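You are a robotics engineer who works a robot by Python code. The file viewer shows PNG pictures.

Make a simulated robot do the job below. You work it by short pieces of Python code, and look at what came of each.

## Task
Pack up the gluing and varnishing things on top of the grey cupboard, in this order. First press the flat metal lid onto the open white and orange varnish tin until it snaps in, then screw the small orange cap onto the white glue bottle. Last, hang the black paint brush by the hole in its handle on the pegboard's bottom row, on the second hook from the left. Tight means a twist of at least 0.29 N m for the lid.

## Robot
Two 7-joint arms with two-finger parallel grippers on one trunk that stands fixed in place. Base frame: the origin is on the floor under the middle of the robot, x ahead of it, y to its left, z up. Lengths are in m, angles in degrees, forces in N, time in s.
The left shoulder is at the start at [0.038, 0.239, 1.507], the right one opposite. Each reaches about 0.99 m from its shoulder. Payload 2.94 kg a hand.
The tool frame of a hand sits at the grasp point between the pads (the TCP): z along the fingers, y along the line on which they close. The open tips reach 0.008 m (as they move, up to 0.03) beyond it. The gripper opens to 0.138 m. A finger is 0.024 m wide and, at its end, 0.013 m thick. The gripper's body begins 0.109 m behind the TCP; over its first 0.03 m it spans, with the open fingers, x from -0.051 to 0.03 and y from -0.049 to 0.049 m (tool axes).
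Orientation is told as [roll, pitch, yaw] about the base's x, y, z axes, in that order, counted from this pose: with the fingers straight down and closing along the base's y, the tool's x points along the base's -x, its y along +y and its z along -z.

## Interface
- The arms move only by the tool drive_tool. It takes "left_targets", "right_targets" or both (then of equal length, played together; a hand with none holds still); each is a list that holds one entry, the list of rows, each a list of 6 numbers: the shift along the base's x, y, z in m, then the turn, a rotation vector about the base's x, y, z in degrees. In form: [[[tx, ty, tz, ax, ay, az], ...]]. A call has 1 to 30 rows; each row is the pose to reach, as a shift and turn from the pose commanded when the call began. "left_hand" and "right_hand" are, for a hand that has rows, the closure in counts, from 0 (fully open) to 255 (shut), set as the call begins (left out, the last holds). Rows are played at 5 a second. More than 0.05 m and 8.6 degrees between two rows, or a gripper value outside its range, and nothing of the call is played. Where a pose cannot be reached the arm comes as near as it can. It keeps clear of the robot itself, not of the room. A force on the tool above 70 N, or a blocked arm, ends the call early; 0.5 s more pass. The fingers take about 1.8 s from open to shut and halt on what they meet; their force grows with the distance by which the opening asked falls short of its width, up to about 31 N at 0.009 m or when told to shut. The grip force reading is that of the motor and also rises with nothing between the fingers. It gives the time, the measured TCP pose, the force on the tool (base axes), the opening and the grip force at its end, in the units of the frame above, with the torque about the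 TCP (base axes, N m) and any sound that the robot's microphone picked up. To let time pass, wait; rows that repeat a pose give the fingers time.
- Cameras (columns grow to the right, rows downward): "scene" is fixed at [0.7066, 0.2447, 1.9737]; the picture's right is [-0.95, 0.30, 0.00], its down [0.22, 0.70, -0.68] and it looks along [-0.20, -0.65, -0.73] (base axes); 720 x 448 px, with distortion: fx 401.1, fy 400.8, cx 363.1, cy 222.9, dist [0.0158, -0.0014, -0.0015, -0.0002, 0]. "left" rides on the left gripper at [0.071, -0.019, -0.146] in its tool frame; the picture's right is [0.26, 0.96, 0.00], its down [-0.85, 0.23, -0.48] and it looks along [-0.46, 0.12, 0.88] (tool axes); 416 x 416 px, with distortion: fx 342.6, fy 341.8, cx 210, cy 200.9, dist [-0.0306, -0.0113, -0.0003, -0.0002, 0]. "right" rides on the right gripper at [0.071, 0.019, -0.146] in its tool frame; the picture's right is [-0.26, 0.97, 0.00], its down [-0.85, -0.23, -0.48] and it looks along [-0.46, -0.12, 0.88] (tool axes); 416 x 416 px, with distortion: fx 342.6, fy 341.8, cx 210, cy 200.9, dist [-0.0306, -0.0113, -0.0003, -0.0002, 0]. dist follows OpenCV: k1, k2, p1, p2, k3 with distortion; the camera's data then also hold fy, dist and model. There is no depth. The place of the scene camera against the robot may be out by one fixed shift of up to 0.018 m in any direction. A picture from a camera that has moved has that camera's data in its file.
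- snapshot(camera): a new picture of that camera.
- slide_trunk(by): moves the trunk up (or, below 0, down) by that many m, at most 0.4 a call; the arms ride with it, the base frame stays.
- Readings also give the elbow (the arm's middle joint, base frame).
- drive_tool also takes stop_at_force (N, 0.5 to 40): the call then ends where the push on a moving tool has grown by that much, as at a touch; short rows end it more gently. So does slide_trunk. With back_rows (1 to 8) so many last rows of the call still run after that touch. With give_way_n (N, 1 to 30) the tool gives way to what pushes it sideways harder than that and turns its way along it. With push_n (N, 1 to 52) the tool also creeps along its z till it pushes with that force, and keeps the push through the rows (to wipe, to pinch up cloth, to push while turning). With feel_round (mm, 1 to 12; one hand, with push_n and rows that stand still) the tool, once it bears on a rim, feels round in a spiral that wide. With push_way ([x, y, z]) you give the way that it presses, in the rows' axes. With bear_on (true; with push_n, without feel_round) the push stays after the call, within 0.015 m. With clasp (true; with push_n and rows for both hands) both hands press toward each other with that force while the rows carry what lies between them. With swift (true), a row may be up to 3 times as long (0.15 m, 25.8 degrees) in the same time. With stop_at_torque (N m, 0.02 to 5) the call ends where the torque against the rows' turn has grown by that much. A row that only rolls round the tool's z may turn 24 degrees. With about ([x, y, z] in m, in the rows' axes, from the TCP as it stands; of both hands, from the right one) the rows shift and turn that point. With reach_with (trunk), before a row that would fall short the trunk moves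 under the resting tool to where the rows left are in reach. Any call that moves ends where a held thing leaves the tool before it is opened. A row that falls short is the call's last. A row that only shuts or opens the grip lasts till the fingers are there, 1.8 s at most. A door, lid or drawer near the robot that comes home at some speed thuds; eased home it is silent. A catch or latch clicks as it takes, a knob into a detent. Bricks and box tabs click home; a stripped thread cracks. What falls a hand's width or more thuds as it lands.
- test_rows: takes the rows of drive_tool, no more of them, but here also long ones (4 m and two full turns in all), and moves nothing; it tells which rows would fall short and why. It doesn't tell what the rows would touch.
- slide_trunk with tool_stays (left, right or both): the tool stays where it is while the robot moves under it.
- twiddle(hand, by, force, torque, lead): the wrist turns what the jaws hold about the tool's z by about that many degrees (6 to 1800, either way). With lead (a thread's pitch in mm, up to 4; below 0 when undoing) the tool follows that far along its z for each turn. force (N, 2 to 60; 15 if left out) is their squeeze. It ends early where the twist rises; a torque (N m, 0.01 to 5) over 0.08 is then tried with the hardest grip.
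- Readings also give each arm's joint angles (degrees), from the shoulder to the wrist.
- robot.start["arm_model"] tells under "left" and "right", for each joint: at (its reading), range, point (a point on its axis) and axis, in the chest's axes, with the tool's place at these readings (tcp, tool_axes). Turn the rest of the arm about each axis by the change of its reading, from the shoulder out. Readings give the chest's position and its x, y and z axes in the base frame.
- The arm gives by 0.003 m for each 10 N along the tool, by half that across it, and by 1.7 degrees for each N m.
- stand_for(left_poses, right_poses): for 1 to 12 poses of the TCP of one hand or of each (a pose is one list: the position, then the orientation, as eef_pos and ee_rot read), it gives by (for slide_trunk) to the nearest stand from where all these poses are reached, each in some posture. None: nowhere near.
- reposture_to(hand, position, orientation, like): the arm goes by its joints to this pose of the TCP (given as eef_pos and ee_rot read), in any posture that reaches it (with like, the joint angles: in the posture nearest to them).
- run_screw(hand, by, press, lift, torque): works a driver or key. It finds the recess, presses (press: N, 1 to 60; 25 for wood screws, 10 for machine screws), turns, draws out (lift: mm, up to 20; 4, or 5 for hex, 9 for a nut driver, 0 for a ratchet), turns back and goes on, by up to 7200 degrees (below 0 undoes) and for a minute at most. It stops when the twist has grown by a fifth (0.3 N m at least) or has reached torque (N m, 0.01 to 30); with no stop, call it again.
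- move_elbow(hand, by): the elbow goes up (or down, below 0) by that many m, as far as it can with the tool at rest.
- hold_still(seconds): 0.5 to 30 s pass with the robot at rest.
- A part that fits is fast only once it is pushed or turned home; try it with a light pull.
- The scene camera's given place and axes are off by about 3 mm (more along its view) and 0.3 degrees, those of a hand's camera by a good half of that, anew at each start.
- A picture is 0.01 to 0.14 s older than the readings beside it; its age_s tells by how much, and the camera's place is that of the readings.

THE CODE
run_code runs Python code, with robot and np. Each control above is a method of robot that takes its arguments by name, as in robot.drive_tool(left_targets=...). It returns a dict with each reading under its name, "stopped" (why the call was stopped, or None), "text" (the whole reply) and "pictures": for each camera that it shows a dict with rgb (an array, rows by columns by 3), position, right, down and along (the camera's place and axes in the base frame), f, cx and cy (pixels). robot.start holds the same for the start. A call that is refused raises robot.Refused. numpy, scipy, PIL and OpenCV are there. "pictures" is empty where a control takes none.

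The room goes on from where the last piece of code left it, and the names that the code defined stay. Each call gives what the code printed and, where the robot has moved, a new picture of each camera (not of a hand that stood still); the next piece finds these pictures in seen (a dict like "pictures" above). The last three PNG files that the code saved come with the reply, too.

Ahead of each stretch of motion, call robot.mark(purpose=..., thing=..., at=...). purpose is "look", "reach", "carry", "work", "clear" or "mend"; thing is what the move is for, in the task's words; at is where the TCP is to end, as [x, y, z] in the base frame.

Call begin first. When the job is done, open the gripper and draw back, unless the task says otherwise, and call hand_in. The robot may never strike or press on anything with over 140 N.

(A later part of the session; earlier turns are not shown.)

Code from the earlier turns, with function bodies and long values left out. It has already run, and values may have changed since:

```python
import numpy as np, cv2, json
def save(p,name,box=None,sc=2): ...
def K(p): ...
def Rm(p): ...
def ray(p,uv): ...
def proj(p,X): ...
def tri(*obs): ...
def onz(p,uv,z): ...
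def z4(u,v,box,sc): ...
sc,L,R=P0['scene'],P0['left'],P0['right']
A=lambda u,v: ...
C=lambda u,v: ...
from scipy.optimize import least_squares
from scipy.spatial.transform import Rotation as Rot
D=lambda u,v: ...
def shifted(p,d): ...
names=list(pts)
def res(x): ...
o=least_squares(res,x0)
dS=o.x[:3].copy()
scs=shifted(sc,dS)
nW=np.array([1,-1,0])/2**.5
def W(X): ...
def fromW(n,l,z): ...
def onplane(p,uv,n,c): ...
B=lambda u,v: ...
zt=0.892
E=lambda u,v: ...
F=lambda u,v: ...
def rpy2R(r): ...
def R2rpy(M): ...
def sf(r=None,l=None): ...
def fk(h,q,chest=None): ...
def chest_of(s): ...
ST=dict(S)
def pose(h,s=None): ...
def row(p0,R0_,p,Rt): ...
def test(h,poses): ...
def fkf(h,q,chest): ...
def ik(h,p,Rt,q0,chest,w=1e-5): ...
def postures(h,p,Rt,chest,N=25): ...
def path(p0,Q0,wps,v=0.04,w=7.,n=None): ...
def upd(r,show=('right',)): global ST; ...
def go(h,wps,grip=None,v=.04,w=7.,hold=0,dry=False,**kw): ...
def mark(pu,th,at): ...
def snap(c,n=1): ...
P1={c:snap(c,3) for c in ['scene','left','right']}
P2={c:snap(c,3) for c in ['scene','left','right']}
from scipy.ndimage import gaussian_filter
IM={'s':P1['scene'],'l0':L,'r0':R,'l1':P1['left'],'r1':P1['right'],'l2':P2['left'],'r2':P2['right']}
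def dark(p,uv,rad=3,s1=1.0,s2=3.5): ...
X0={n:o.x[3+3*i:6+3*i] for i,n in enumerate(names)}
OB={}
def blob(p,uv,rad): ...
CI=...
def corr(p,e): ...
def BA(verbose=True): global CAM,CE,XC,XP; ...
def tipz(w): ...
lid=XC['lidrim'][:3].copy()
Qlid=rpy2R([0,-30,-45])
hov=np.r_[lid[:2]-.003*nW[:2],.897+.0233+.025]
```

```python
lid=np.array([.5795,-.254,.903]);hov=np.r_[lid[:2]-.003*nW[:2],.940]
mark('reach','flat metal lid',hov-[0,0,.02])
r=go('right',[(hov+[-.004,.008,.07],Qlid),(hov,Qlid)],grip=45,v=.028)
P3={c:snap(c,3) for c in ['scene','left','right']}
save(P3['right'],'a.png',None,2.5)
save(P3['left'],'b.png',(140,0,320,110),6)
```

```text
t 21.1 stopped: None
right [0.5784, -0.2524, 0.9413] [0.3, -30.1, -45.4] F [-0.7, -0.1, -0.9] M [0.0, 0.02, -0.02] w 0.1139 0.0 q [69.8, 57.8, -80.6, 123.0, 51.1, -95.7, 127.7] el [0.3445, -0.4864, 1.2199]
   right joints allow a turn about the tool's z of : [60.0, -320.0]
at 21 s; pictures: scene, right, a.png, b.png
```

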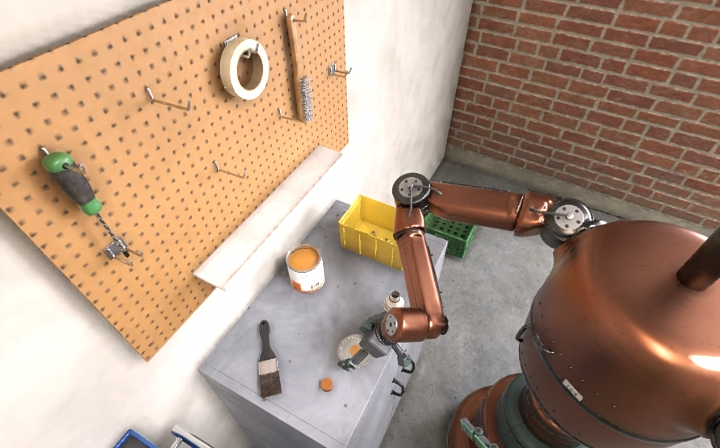

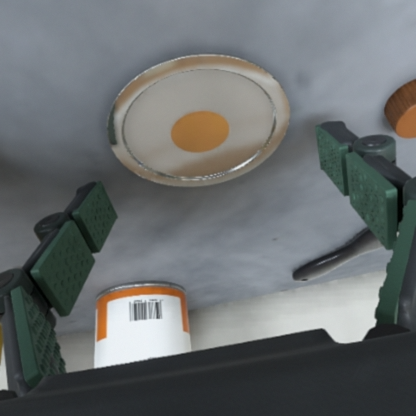

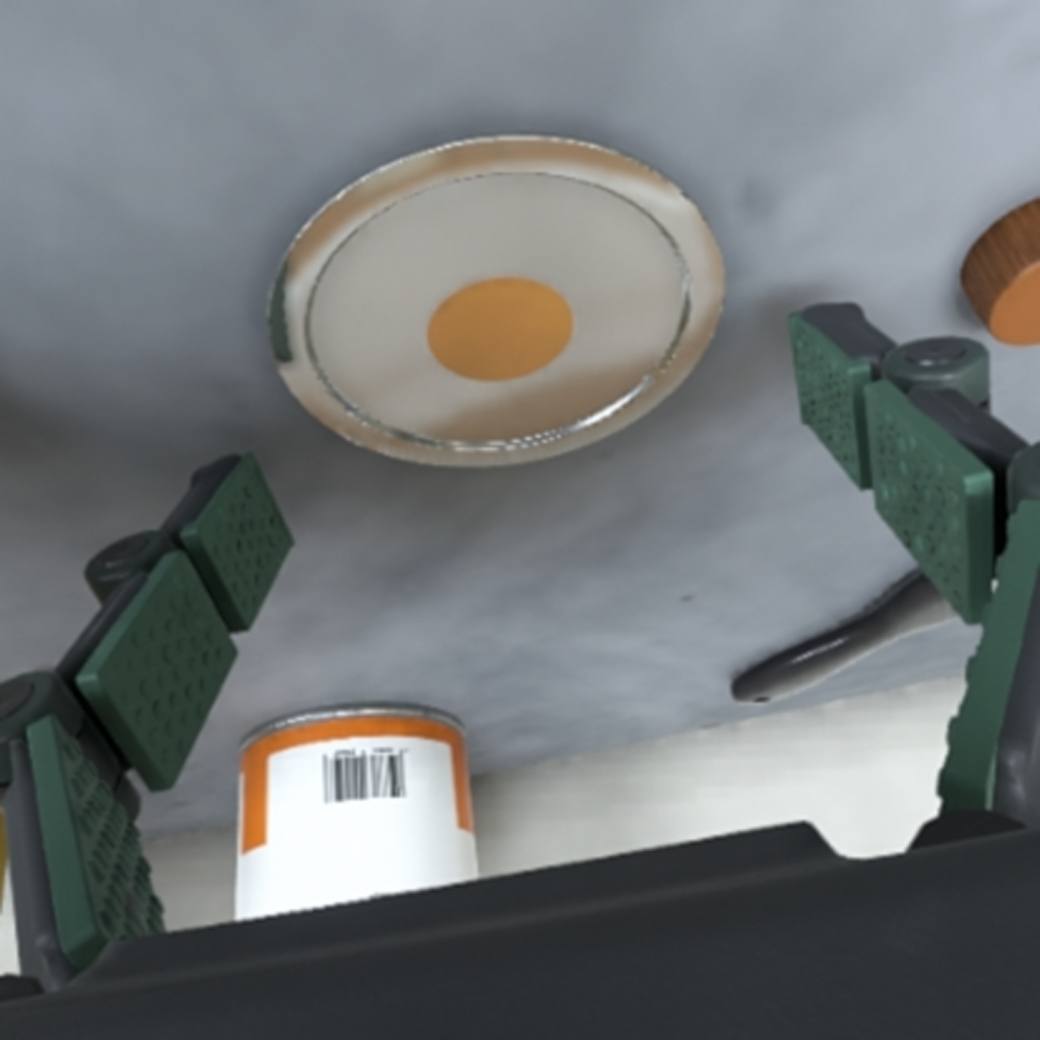

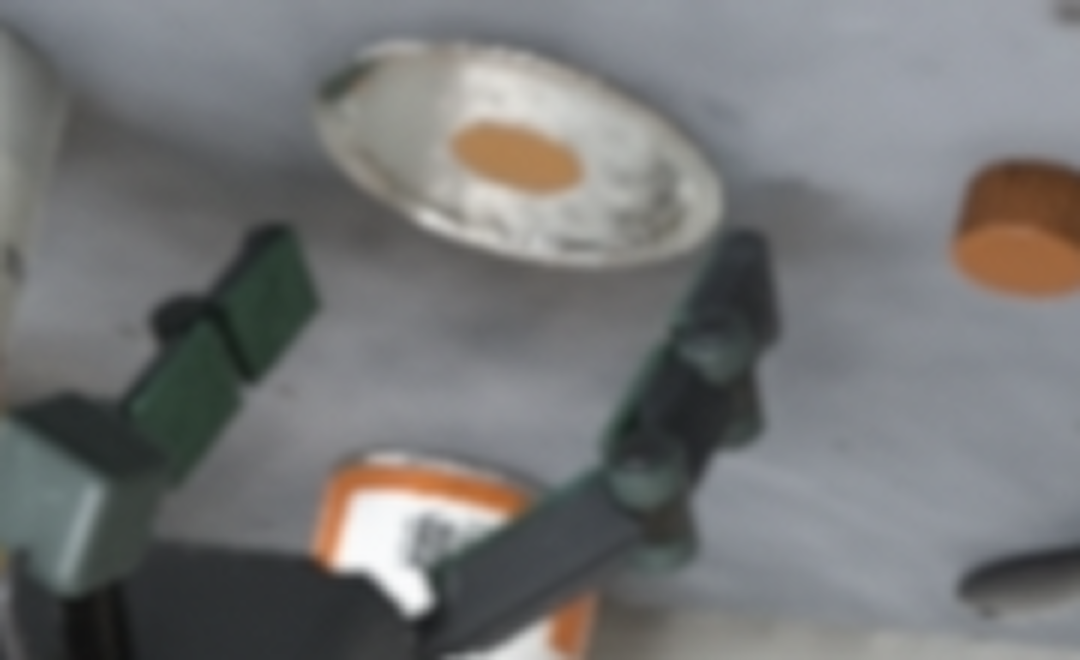

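```python
G=lambda u,v:z4(u,v,(0,0),2.5)
IM['r3']=P3['right']
OB['lid']['r3']=blob(IM['r3'],G(500,329),33);OB['lab1']['r3']=G(266,845);OB['lab2']['r3']=G(269,755);OB['spot9']['r3']=dark(IM['r3'],G(687,598))[0];OB['hole']['r3']=G(762,699)
print(OB['lid']['r3'],G(500,329))
# the dot as a circle (true perspective)
def contour(p,uv,rad,n=12):
    from scipy.ndimage import map_coordinates
    c=p['rgb'].astype(float);s=c[...,0]-c[...,2];out=[]
    for a in np.linspace(0,2*np.pi,n,endpoint=False):
        t=np.arange(0,rad,.1);v=map_coordinates(s,[uv[1]+t*np.sin(a),uv[0]+t*np.cos(a)],order=3);j=np.argmin(np.gradient(gaussian_filter(v,6)));out.append((uv[0]+t[j]*np.cos(a),uv[1]+t[j]*np.sin(a)))
    return out
CI['dot']=dict(x0=[.579,-.254,.901,.0165],**{k:contour(IM[k],OB['lid'][k],rd) for k,rd in [('s',10),('l0',11),('r2',24),('l2',15),('r3',34)]})
OBlid=OB.pop('lid')
CI['lidrim']['r3']=[G(*a) for a in [(266,320),(300,235),(400,160),(520,134),(640,160),(725,275),(690,365),(600,438),(480,467),(360,446),(290,390)]]
BA()
def tool_of(h,s=None):
    p,Q=pose(h,s);return lambda X:(np.array(X)-p)@Q
T=tool_of('right');p,Q=pose('right');w=ST['right_grip_width']
for uv,sg in [((250,453),-1),((294,541),-1),((789,316),1),((802,420),1)]:
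    print(T(onplane(CAM['r3'],G(*uv),Q[:,1],p@Q[:,1]+sg*w/2)).round(4),T(onplane(IM['r3'],G(*uv),Q[:,1],p@Q[:,1]+sg*w/2)).round(4))
print(tipz(w))
```

```text
(np.float64(199.8237579504747), np.float64(130.93929962715015)) (199.7, 131.3)
rms 0.7181238175253607 ztable 0.9000503834770491
[(('r3', 'lidrim'), np.float64(-2.7))]
s [-4.7 -5.7 15.4] [-0.05  0.01  0.08]
l [-2.2 -0.5  0.6] [ 0.11 -0.02 -0.1 ]
r [ 0.4  1.1 -2.3] [-0.21  0.09  0.09]
cap [ 0.6788 -0.1831  0.9147]
hole [ 0.8115 -0.4088  0.9136]
mouth [ 0.4496 -0.3086  1.0483]
lab1 [ 0.6076 -0.5087  0.9521]
lab2 [ 0.6076 -0.507   0.9153]
tin [ 0.6562 -0.5291  1.0141  0.0543]
lidrim [ 0.5808 -0.2548  0.9023  0.0496]
dot [ 0.5799 -0.2537  0.9024  0.0159]
[ 0.0116 -0.0569  0.0174] [ 0.012 -0.057  0.019]
[-0.0118 -0.0569  0.0185] [-0.0113 -0.057   0.0202]
[0.012  0.0569 0.0149] [0.0114 0.0569 0.0195]
[-0.011   0.057   0.0155] [-0.0118  0.0569  0.0202]
0.016497824312776854
at 21 s; pictures: none, as the robot has not moved
```

```python
def rows_to(h,ps,Qs,grip=None,**kw):
    p0,Q0=pose(h)
    if not isinstance(Qs,list):Qs=[Qs]*len(ps)
    a={h+'_targets':[[row(p0,Q0,p,Q) for p,Q in zip(ps,Qs)]]}
    if grip is not None:a[h+'_hand']=int(grip)
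    return upd(robot.drive_tool(**a,**kw),(h,))
def rel(h,rows,grip=None,**kw):
    a={h+'_targets':[[[float(x) for x in (list(r)+[0,0,0])[:6]] for r in rows]]}
    if grip is not None:a[h+'_hand']=int(grip)
    return upd(robot.drive_tool(**a,**kw),(h,))
lid=np.array([.5801,-.254,.903]);g=lid[:2]-.0022*nW[:2]
mark('reach','flat metal lid',[*g,.923])
r=rows_to('right',[np.r_[g,z] for z in [.937,.932,.928,.926,.925,.924,.923,.922,.921,.920,.919,.918,.917,.916]],Qlid,grip=58,stop_at_force=3)
print(r['text'][:300])
P4={c:snap(c,2) for c in ['left','right']}
save(P4['right'],'a.png',(50,60,370,280),4)
save(P4['left'],'b.png',(140,0,320,110),6)
```

```text
t 23.2 stopped: stopped in row 8 (right hand): the force on the tool changed by as much as was asked; the commanded pose now lies on the row's line, as far along as the tool got
right [0.5785, -0.253, 0.925] [0.1, -30.1, -45.4] F [-1.6, -0.4, 0.2] M [-0.05, 0.04, 0.03] w 0.1072 0.1 q [68.3, 57.0, -81.4, 122.1, 49.2, -95.0, 128.0] el [0.3421, -0.4827, 1.2067]
   right joints allow a turn about the tool's z of : [70.0, -320.0]
   stopped in row 8 (right hand) : the force on the tool changed by as much as was asked; the commanded pose now lies on the row's line, as far along as the tool got
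time: 23.2
left_eef_pos: [0.5203, 0.0705, 1.1307]
left_ee_rot: [0.2, -65.2, -80.3]
left_wrist_force: [-1.0, 0.1, 0.9]
left_moment: [0.01, -0.01, 0.02]
left_grip_width: 0.1381
left_finger_force: 0.0
left_joint angles: [39.8, 63.0, -25.0, 128.2, 104.2, -49.1, -22.7]
left_elbow: [0.2411, 0.5482, 1.1431
at 23 s; pictures: scene, right, a.png, b.png
```

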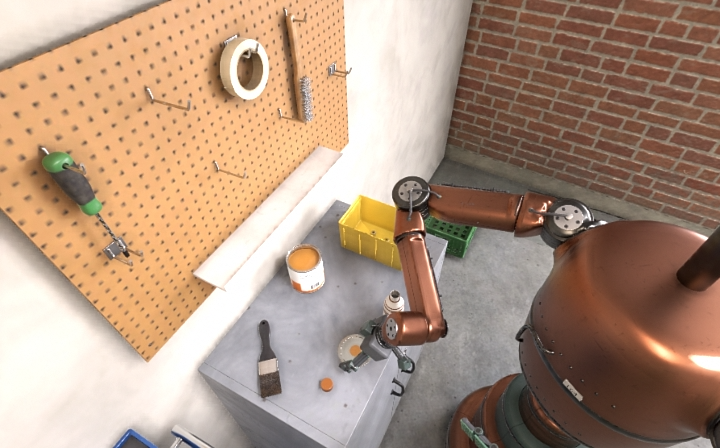

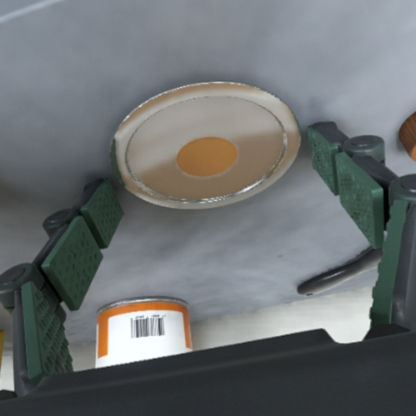

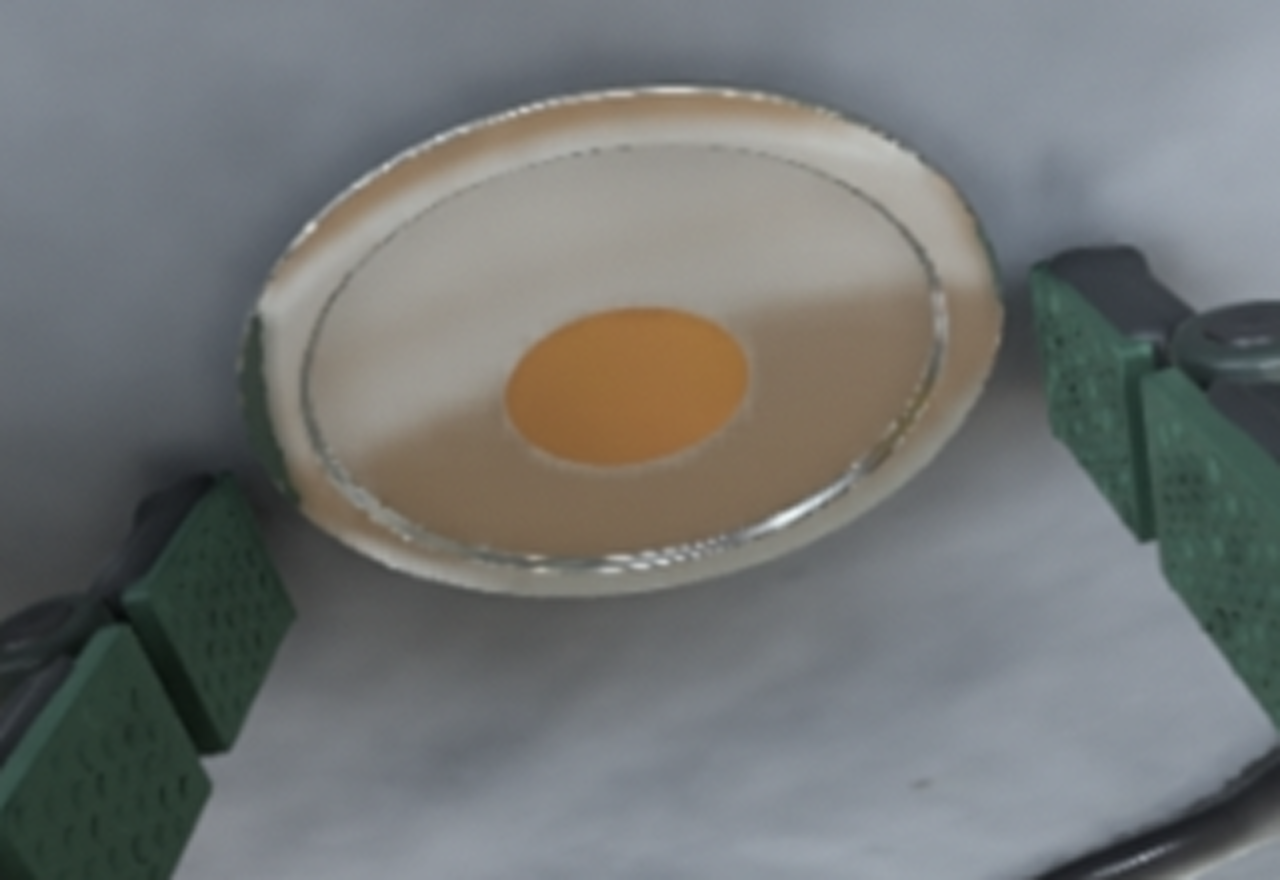

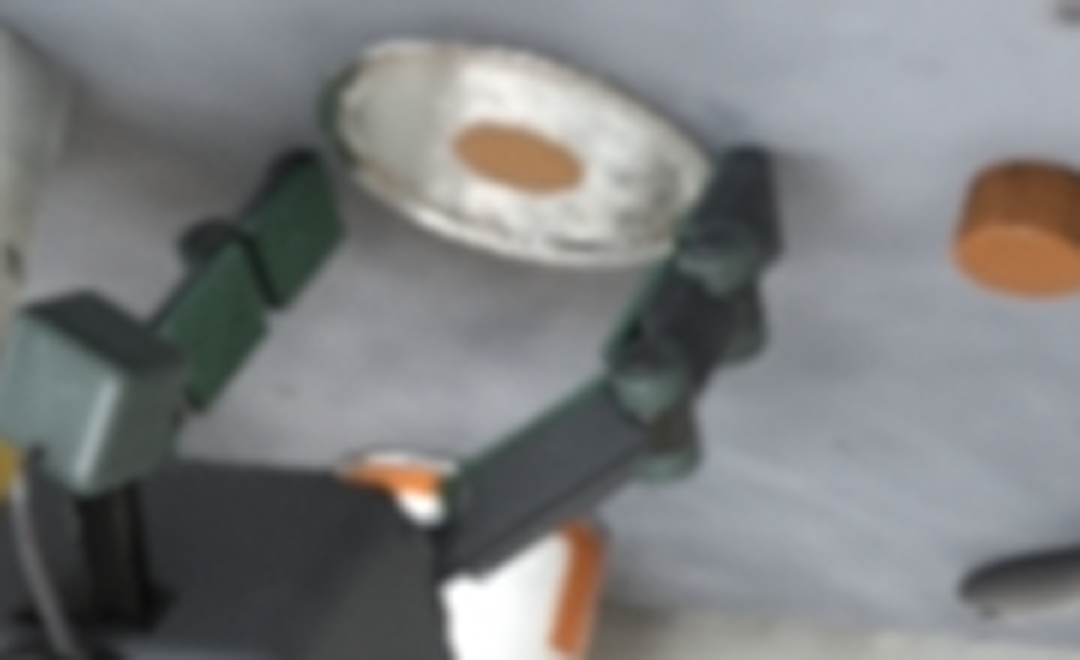

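```python
r=rel('right',[[0,0,.0006],[0,0,.0013],[0,0,.0015],[0,0,.0015],[0,0,.0015]],grip=88)
P5={c:snap(c,2) for c in ['left','right']}
save(P5['right'],'a.png',(50,60,370,280),4)
save(P5['left'],'b.png',(140,0,320,110),6)
```

```text
t 24.8 stopped: None
right [0.5769, -0.2526, 0.9262] [-0.1, -30.1, -44.7] F [-0.5, -0.3, 0.6] M [-0.01, -0.02, 0.0] w 0.105 30.2 q [68.3, 57.1, -81.3, 122.3, 49.3, -95.0, 127.6] el [0.3391, -0.4812, 1.2089]
   left_mean force : [-0.29, -0.4, 0.06]
   right_mean force : [-0.02, -0.11, -0.21]
   right joints allow a turn about the tool's z of : [60.0, -320.0]
at 25 s; pictures: scene, a.png, b.png
```

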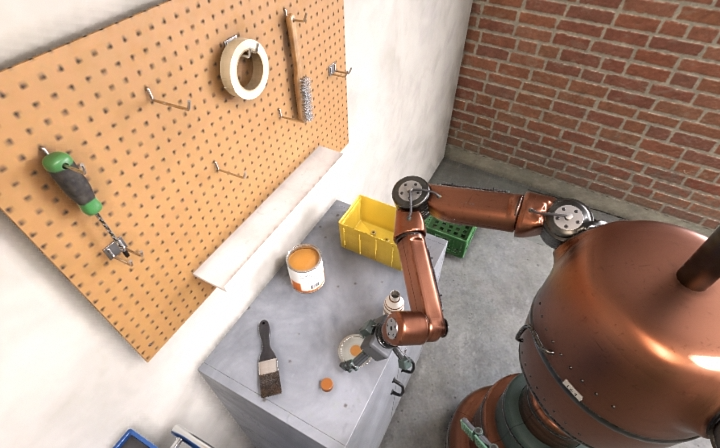

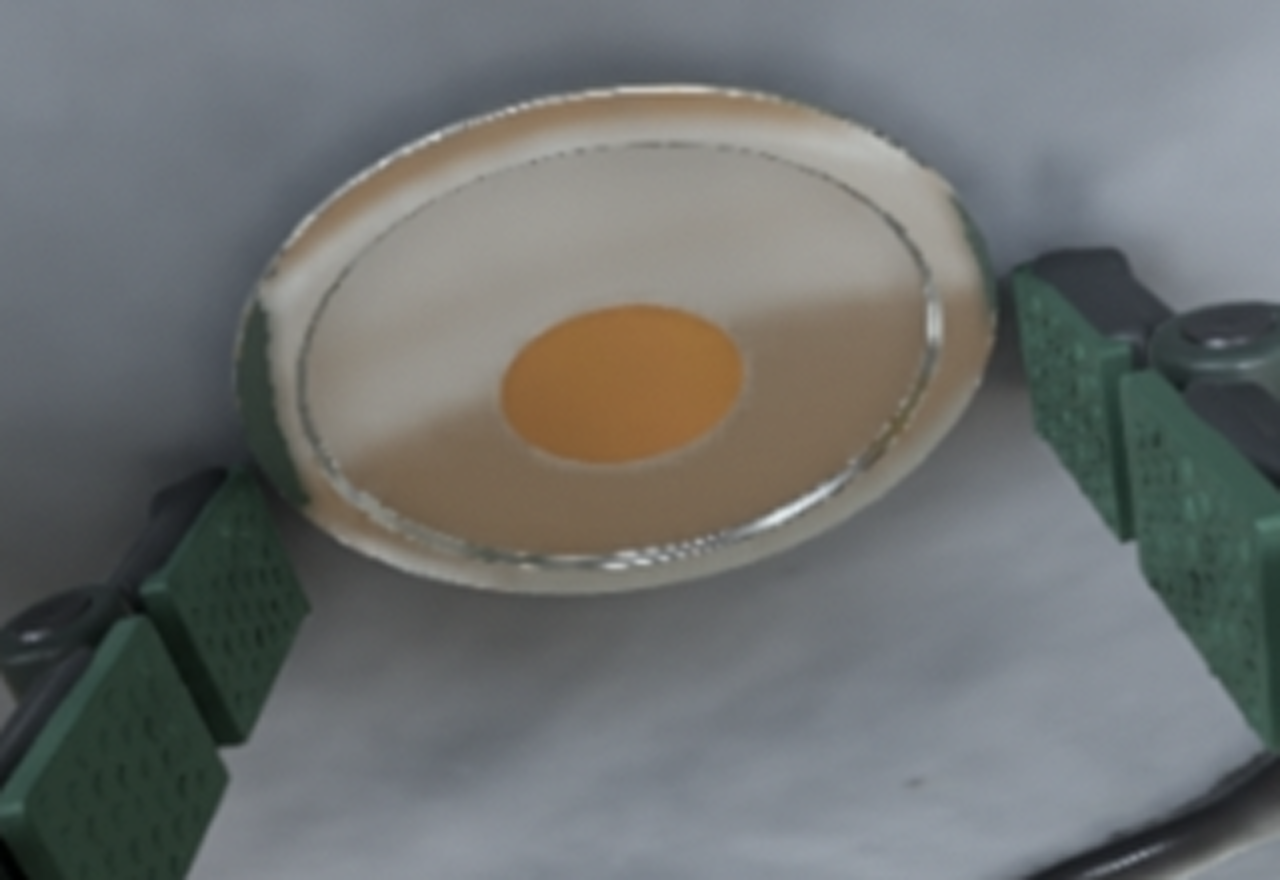

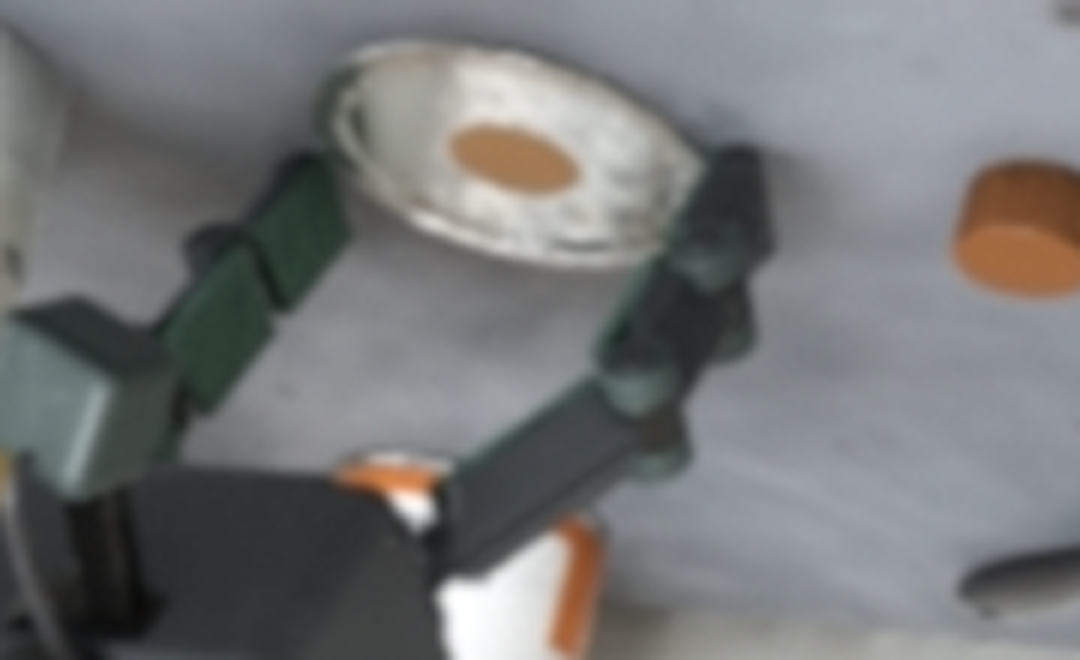

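```python
ST5=dict(ST)
tin=XC['tin'][:3].copy();print(W(tin))
mark('carry','flat metal lid',[tin[0]-.002,tin[1]+.002,1.04])
r=go('right',[(fromW(.590,.229,.96),Qlid),(fromW(.62,.215,1.03),Qlid),(fromW(.715,.125,1.068),Qlid)],v=.028)
P6={c:snap(c,3) for c in ['scene','left','right']};ST6=dict(ST)
save(P6['right'],'a.png',(0,60,370,380),3.5)
save(P6['left'],'b.png',(130,50,290,190),6)
```

```text
[0.8381 0.0899 1.0141]
t 27.7 stopped: None
right [0.5945, -0.4203, 1.0668] [0.0, -30.0, -45.3] F [0.7, 0.0, -1.1] M [0.01, 0.01, -0.01] w 0.105 31.0 q [72.4, 82.4, -70.4, 123.3, 63.7, -88.4, 105.0] el [0.2392, -0.5681, 1.3111]
   right joints allow a turn about the tool's z of : [70.0, -280.0]
at 28 s; pictures: scene, right, a.png, b.png
```

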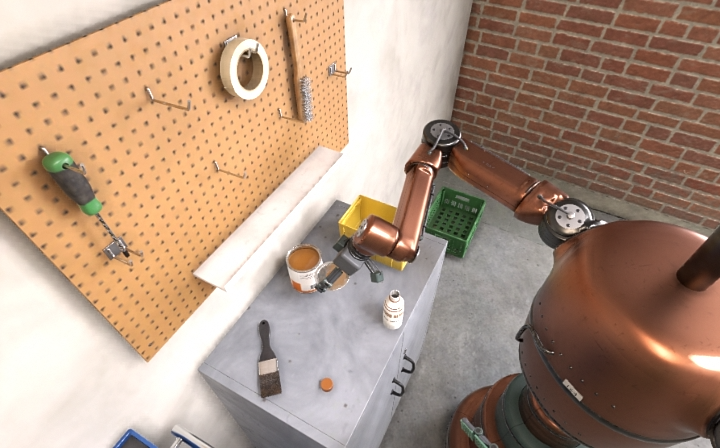

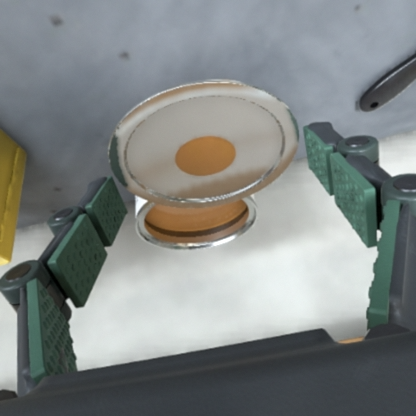

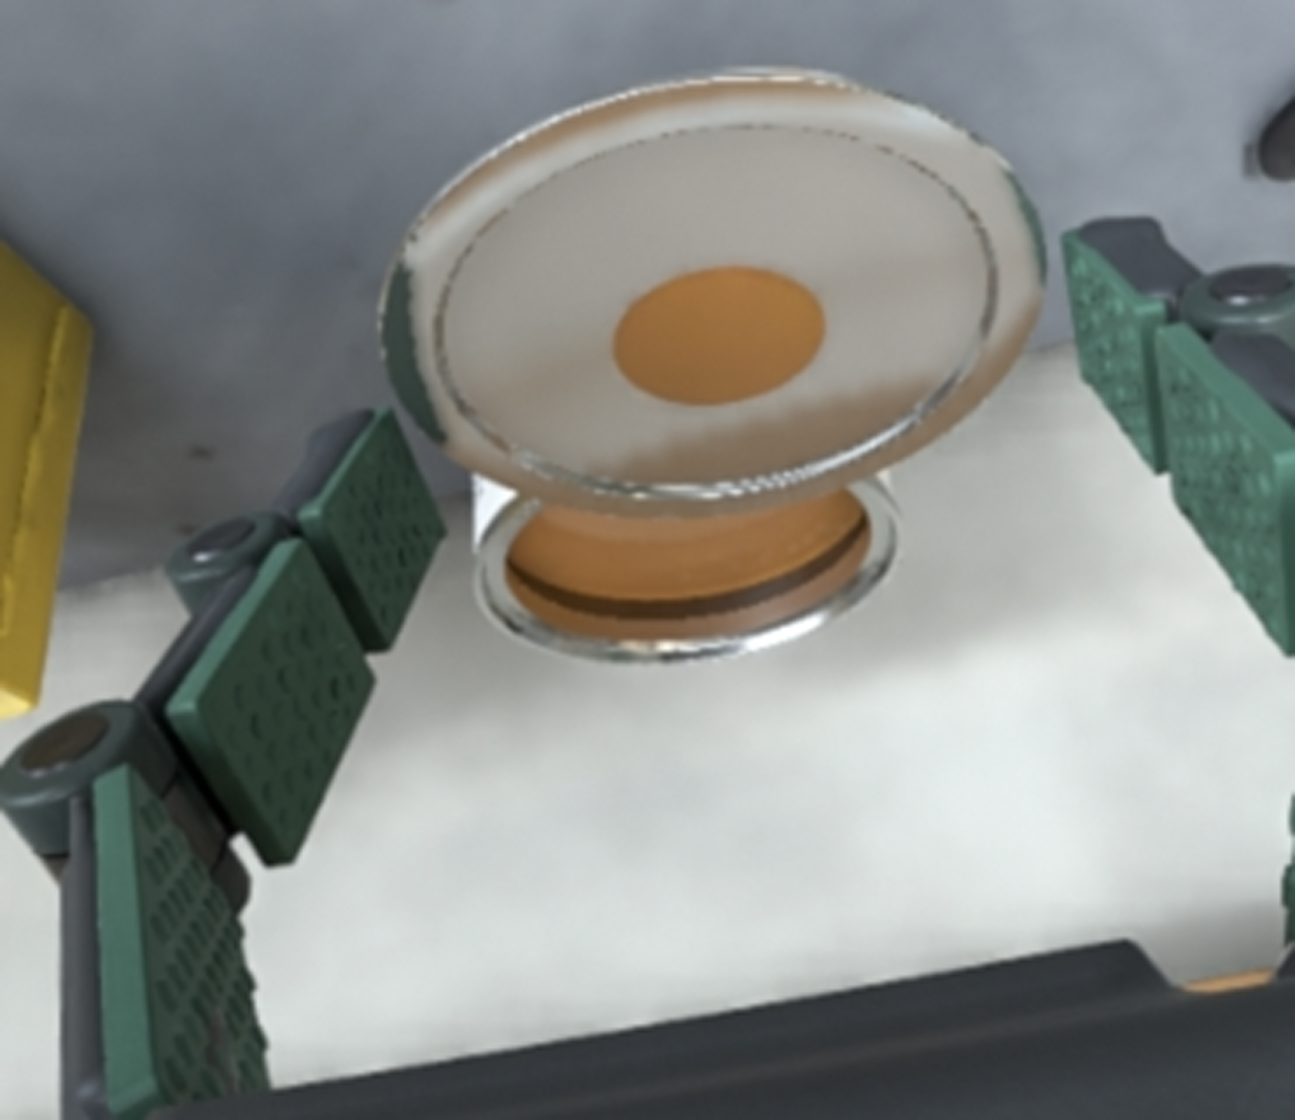

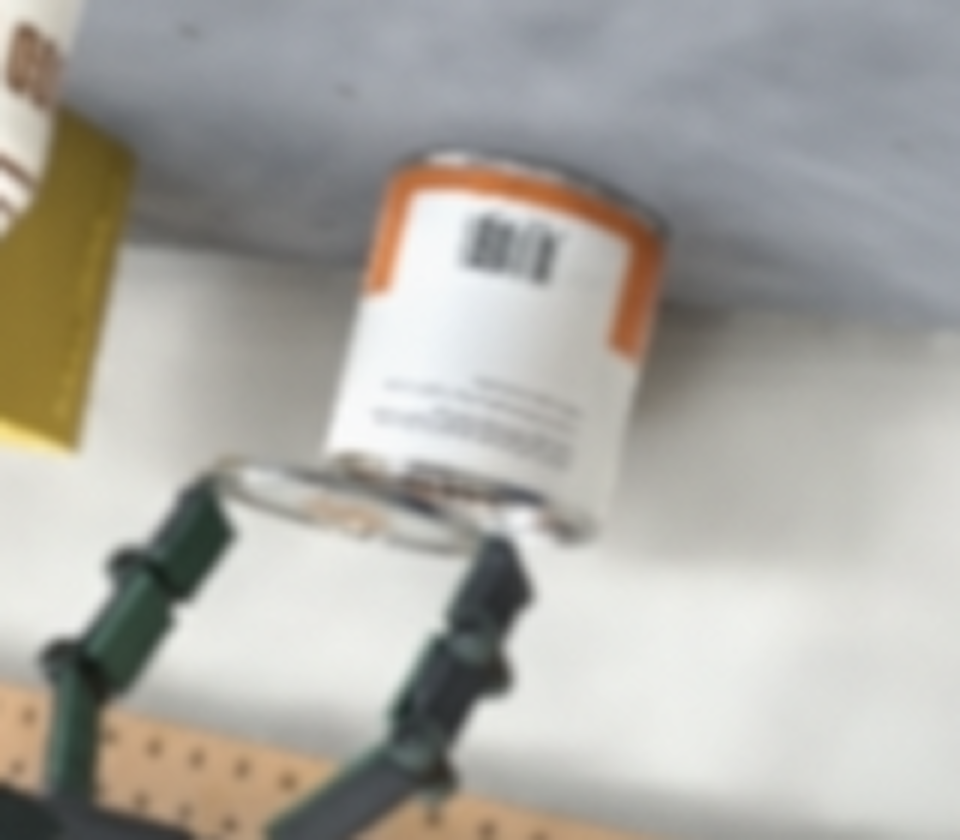

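```python
H=lambda u,v:z4(u,v,(0,60),3.5)
IM['r6']=P6['right'];IM['r4']=P4['right']
def addspots(k):
    p=IM[k];pc=corr(p,CE[k[0]])
    for n in XP:
        if n.startswith('spot'):
            uv=proj(pc,XP[n])[0];d=dark(p,uv,3,1.3,4.5)
            if d and 4<d[1]<30:
                c=p['rgb'][int(d[0][1])-4:int(d[0][1])+5,int(d[0][0])-4:int(d[0][0])+5].reshape(-1,3).astype(float)
                if len(c) and np.ptp(c,axis=1).max()<32 and c.mean(1).std()<14: OB[n][k]=d[0];print(n,k,np.round(d[0],1),(d[0]-uv).round(1),round(d[1],1))
addspots('r6');addspots('r4')
CI['dot']['r4']=contour(IM['r4'],blob(IM['r4'],z4(627,386,(50,60),4),35),36)
CI['tin']['r6']=[H(*a) for a in [(474,575),(495,622),(570,652),(660,662),(760,652),(850,612),(902,530),(880,483),(492,520)]]
OB['hole']['r6']=dark(IM['r6'],(375,104))[0]
BA()
def circ_fit(p,uvs,z):
    Xs=np.array([onz(p,uv,z) for uv in uvs])[:,:2];a=np.linalg.lstsq(np.c_[2*Xs,np.ones(len(Xs))],(Xs**2).sum(1),rcond=None)[0];r=np.sqrt(a[2]+a[0]**2+a[1]**2)
    return np.r_[a[:2],z],r,np.std(np.linalg.norm(Xs-a[:2],axis=1))
cd=contour(IM['r6'],blob(IM['r6'],H(719,335),32),36,24)
for z in [1.041,1.043,1.045]:
    c,rr,sd=circ_fit(CAM['r6'],cd,z);print(z,rr.round(5),sd.round(5),W(c-pose('right')[0]))
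print(W(XC['tin'][:3]))
```

```text
spot7 r6 [ 57.  188.9] [0.4 1.6] 10.7
spot9 r4 [279.8 255.8] [0.2 0.3] 8.9
rms 0.7674851637021982 ztable 0.8998790557004713
[(('r2', 'tin'), np.float64(3.0)), (('r6', 'tin'), np.float64(3.0)), (('r3', 'lidrim'), np.float64(-2.7))]
s [-4.3 -6.8 13.6] [-0.06 -0.01  0.11]
l [-2.1 -0.5  0. ] [ 0.1  -0.03 -0.1 ]
r [ 0.3  0.5 -2.5] [-0.26  0.07  0.06]
cap [ 0.6789 -0.1832  0.9145]
hole [ 0.8122 -0.4097  0.9137]
mouth [ 0.4494 -0.3089  1.0483]
lab1 [ 0.6076 -0.5091  0.9523]
lab2 [ 0.6076 -0.5076  0.9154]
tin [ 0.6562 -0.5297  1.0147  0.0543]
lidrim [ 0.5807 -0.255   0.9021  0.0497]
dot [ 0.5799 -0.254   0.9022  0.0159]
1.041 0.01643 9e-05 [ 0.0057 -0.0007 -0.0258]
1.043 0.01615 9e-05 [ 0.0033 -0.0003 -0.0238]
1.045 0.01587 9e-05 [ 0.0009  0.     -0.0218]
[0.8385 0.0894 1.0147]
at 28 s; pictures: none, as the robot has not moved
```

```python
a=tri((CAM['l1'],z4(852,265,(90,70),3.5)),(CAM['r1'],(340,237)));b=tri((CAM['l1'],z4(842,305,(90,70),3.5)),(CAM['r1'],(344,252)));print(W(a[0]),a[1],W(b[0]),b[1])
e=W(a[0]);clear=(e[0]-.8355)*np.cos(np.radians(30))+(e[2]-1.05)*.5;print('axis to shelf edge',clear)
if clear>.068:
    r=go('right',[(fromW(.79,.098,1.058),Qlid),(fromW(.8355,.0895,1.049),Qlid)],v=.022)
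    P7={c:snap(c,3) for c in ['scene','left','right']};ST7=dict(ST);print(W(pose('right')[0]))
    save(P7['right'],'a.png',(50,0,370,260),4)
    save(P7['left'],'b.png',(160,60,260,170),9)
    save(P7['scene'],'c.png',(270,225,350,305),12)
```

```text
[0.8271 0.37   1.222 ] [0.0003, 0.0003] [0.8294 0.3693 1.2425] [0.0006, 0.0006]
axis to shelf edge 0.07872538660821062
t 30.1 stopped: None
right [0.6536, -0.5238, 1.0493] [-0.1, -29.9, -44.8] F [-1.5, 0.2, 0.4] M [0.0, 0.0, 0.0] w 0.105 30.7 q [69.7, 82.6, -71.8, 104.8, 63.4, -76.9, 88.7] el [0.2366, -0.5726, 1.3018]
   right joints allow a turn about the tool's z of : [180.0, -260.0]
[0.8325 0.0918 1.0493]
at 30 s; pictures: scene, right, a.png, b.png, c.png
```

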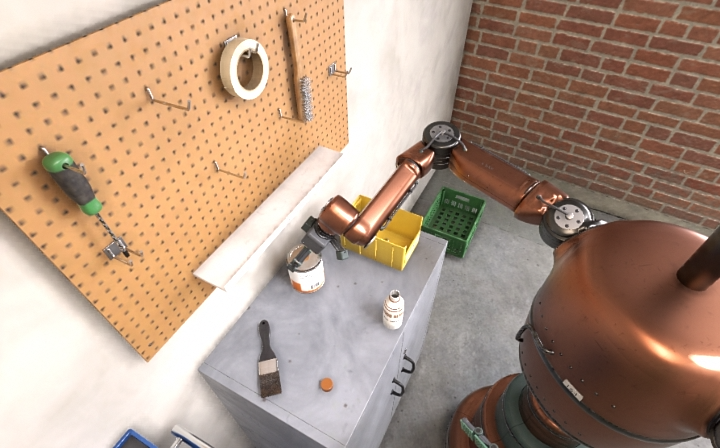

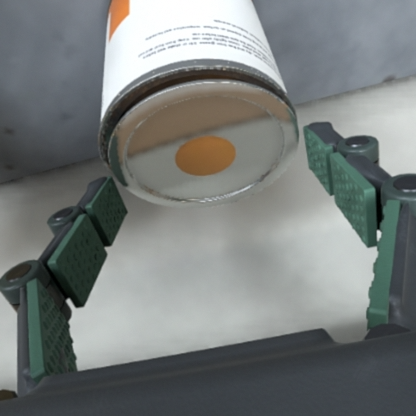

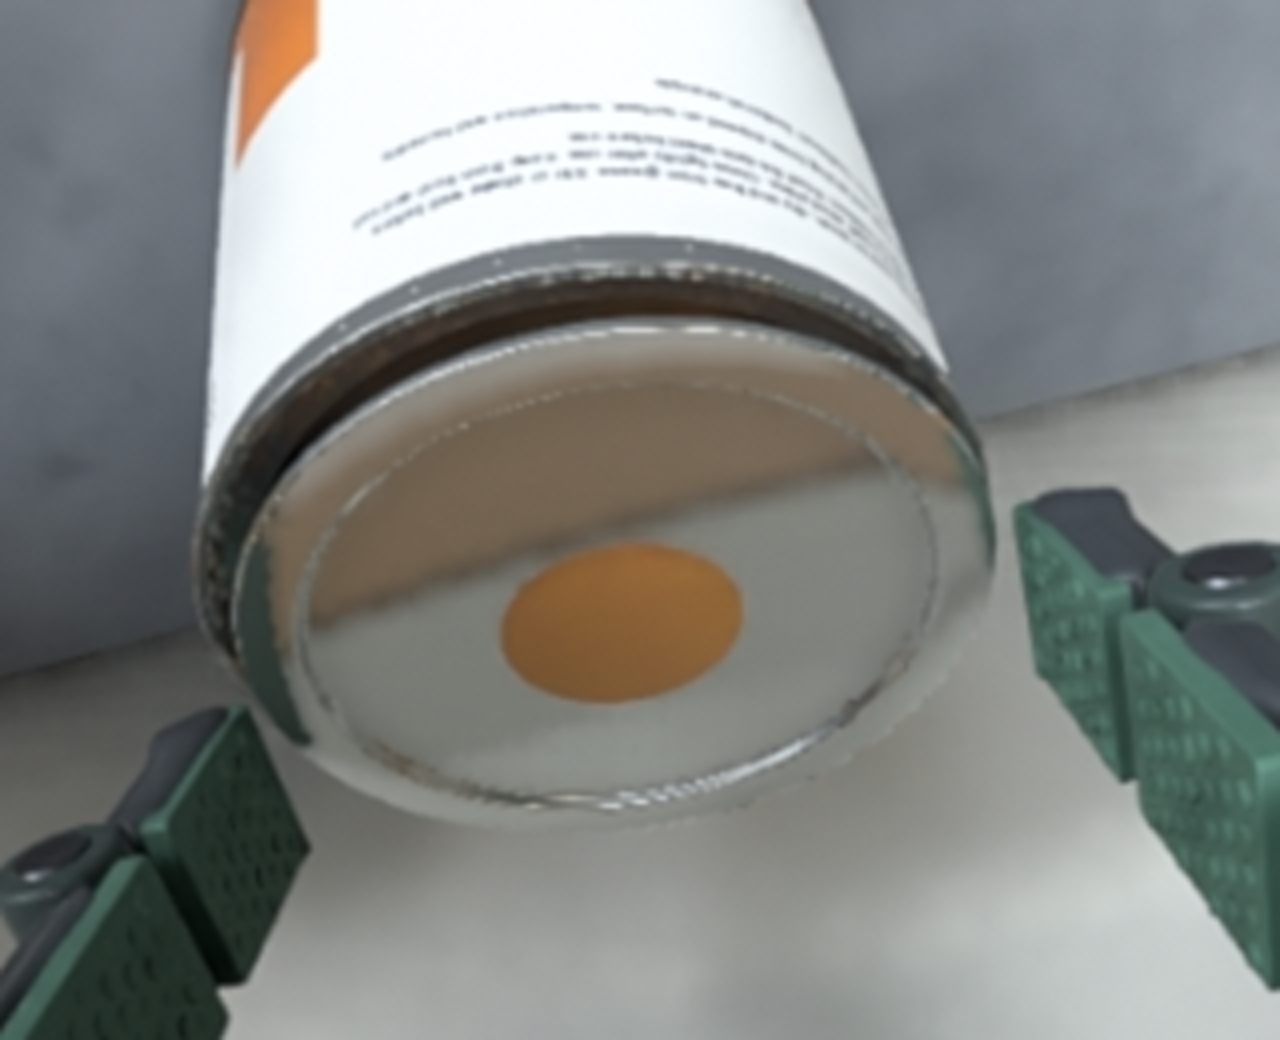

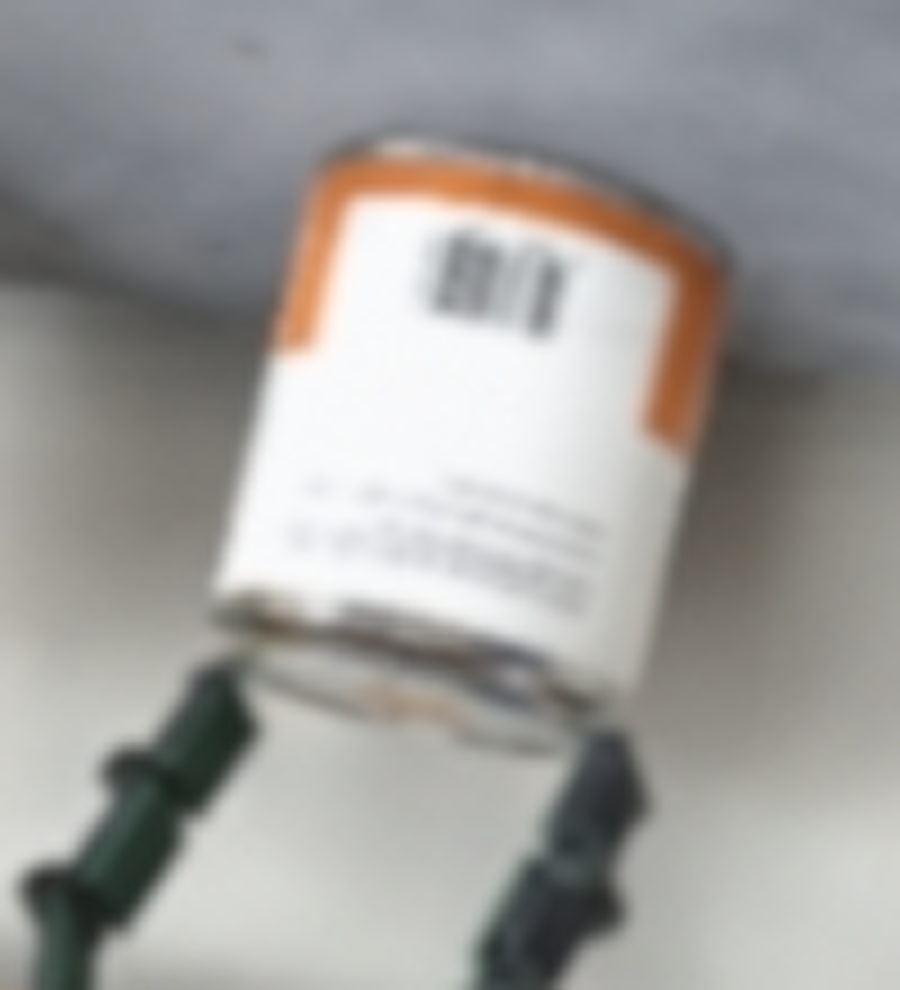

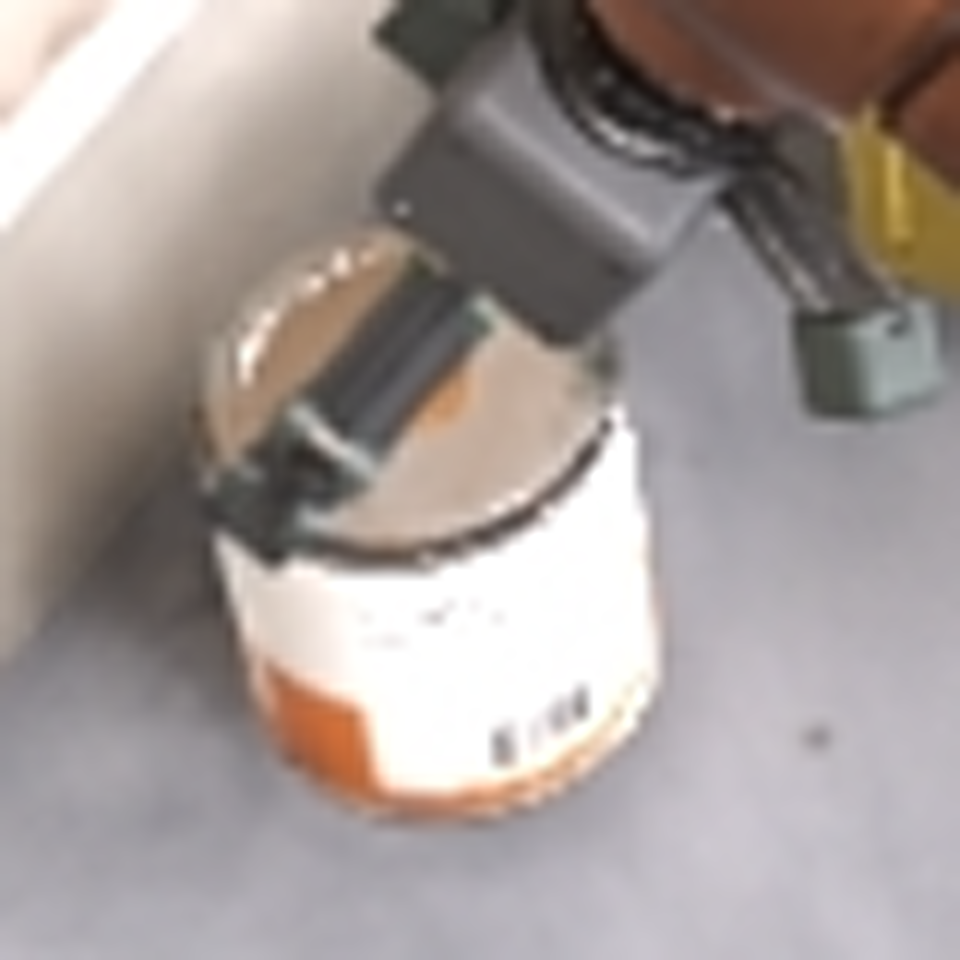

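```python
J=lambda u,v:z4(u,v,(50,0),4)
IM['r7']=P7['right'];OB['lab1']['r7']=J(318,56)
OB['txt1']=dict(r7=J(655,81),r2=z4(498,529,(70,180),8),r1=z4(490,404,(70,70),8))
OB['txt2']=dict(r7=J(568,138),r2=z4(419,606,(70,180),8))
OB['txt3']=dict(r7=J(382,159),r2=z4(277,592,(70,180),8),r1=z4(319,439,(70,70),8))
CI['labtop']=dict(x0=[.656,-.53,1.011,.0535],r7=[J(*a) for a in [(205,482),(250,410),(330,328),(420,278),(520,246),(640,234),(760,249),(860,293),(946,368)]],
  r2=[z4(*a,(70,180),8) for a in [(160,805),(300,750),(500,726),(680,746)]],r1=[z4(*a,(70,70),8) for a in [(220,600),(320,535),(440,515),(560,532),(660,590)]])
CI['tin']['r2']=[z4(*a,(70,180),8) for a in [(112,875),(790,835),(740,905),(600,955),(420,972),(250,960),(150,925)]]
CI['tin']['r1']=[z4(*a,(70,70),8) for a in [(185,680),(724,695),(690,780),(600,848),(480,870),(330,846),(225,776)]]
CI['tin']['r7']=[J(193,550),J(198,610),J(222,662),J(984,460)]
BA();print(W(XC['tin'][:3]),W(XC['labtop'][:3]))
c7=CAM['r7']
def bearing(uv): o,d=ray(c7,uv);return np.arctan2(d[1],d[0])
bl=np.mean([bearing(J(*a)) for a in [(228,100),(215,290),(206,450)]]);br=np.mean([bearing(J(*a)) for a in [(828,50),(888,210),(937,340)]])
for rr in [.053,.0535,.054]:
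    d=rr/np.sin(abs(br-bl)/2);print(rr,W(c7['position']+d*np.array([np.cos((bl+br)/2),np.sin((bl+br)/2),0])))
cd=contour(IM['r7'],blob(IM['r7'],J(622,623),32),36,24)
c,rr,sd=circ_fit(c7,cd,1.0493-.024);print('lid',W(c),rr)
```

```text
rms 0.6808033492716787 ztable 0.8993097826245761
[(('r6', 'tin'), np.float64(2.6)), (('r6', 'tin'), np.float64(2.8)), (('r3', 'lidrim'), np.float64(-2.7))]
s [-3.8 -7.8 10.3] [-0.06 -0.02  0.19]
l [-1.7 -0.5 -0.9] [ 0.09 -0.07 -0.08]
r [ 0.5 -0.  -2.5] [-0.32 -0.    0.12]
cap [ 0.6795 -0.1836  0.9139]
hole [ 0.8131 -0.411   0.9134]
mouth [ 0.4491 -0.3094  1.048 ]
lab1 [ 0.6078 -0.511   0.9517]
lab2 [ 0.6075 -0.5087  0.915 ]
txt1 [ 0.6396 -0.4813  0.979 ]
txt2 [ 0.629  -0.4868  0.9911]
txt3 [ 0.6128 -0.5027  0.9845]
tin [ 0.6561 -0.531   1.0157  0.054 ]
lidrim [ 0.581  -0.2553  0.9015  0.0498]
dot [ 0.5802 -0.2543  0.9016  0.016 ]
labtop [ 0.6568 -0.5313  1.012   0.0538]
[0.8394 0.0885 1.0157] [0.8401 0.0888 1.012 ]
0.053 [0.8387 0.0888 1.1417]
0.0535 [0.8401 0.0886 1.1417]
0.054 [0.8414 0.0884 1.1417]
lid [0.8371 0.091  1.0253] 0.016159595110987537
at 30 s; pictures: none, as the robot has not moved
```

```python
d=fromW(.0033,-.0024,0)
mark('carry','flat metal lid',pose('right')[0]+d-[0,0,.01])
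r=rel('right',[d*.7-[0,0,.001],d-[0,0,.003]]+[d-[0,0,z] for z in np.arange(.004,.0185,.001)],stop_at_force=5)
P8={c:snap(c,3) for c in ['scene','left','right']};ST8=dict(ST);print(W(pose('right')[0]))
save(P8['right'],'a.png',(50,0,370,260),4)
save(P8['left'],'b.png',(160,60,260,170),9)
```

```text
t 32.5 stopped: stopped in row 10 (right hand): the force on the tool changed by as much as was asked; the commanded pose now lies on the row's line, as far along as the tool got
right [0.655, -0.5296, 1.0433] [-0.1, -29.9, -44.8] F [0.7, 0.3, 1.1] M [0.01, -0.01, 0.0] w 0.105 31.0 q [69.0, 82.5, -71.7, 104.2, 63.1, -76.1, 88.3] el [0.2347, -0.5738, 1.3002]
   right joints allow a turn about the tool's z of : [180.0, -260.0]
   stopped in row 10 (right hand) : the force on the tool changed by as much as was asked; the commanded pose now lies on the row's line, as far along as the tool got
[0.8376 0.0887 1.0433]
at 33 s; pictures: scene, right, a.png, b.png
```

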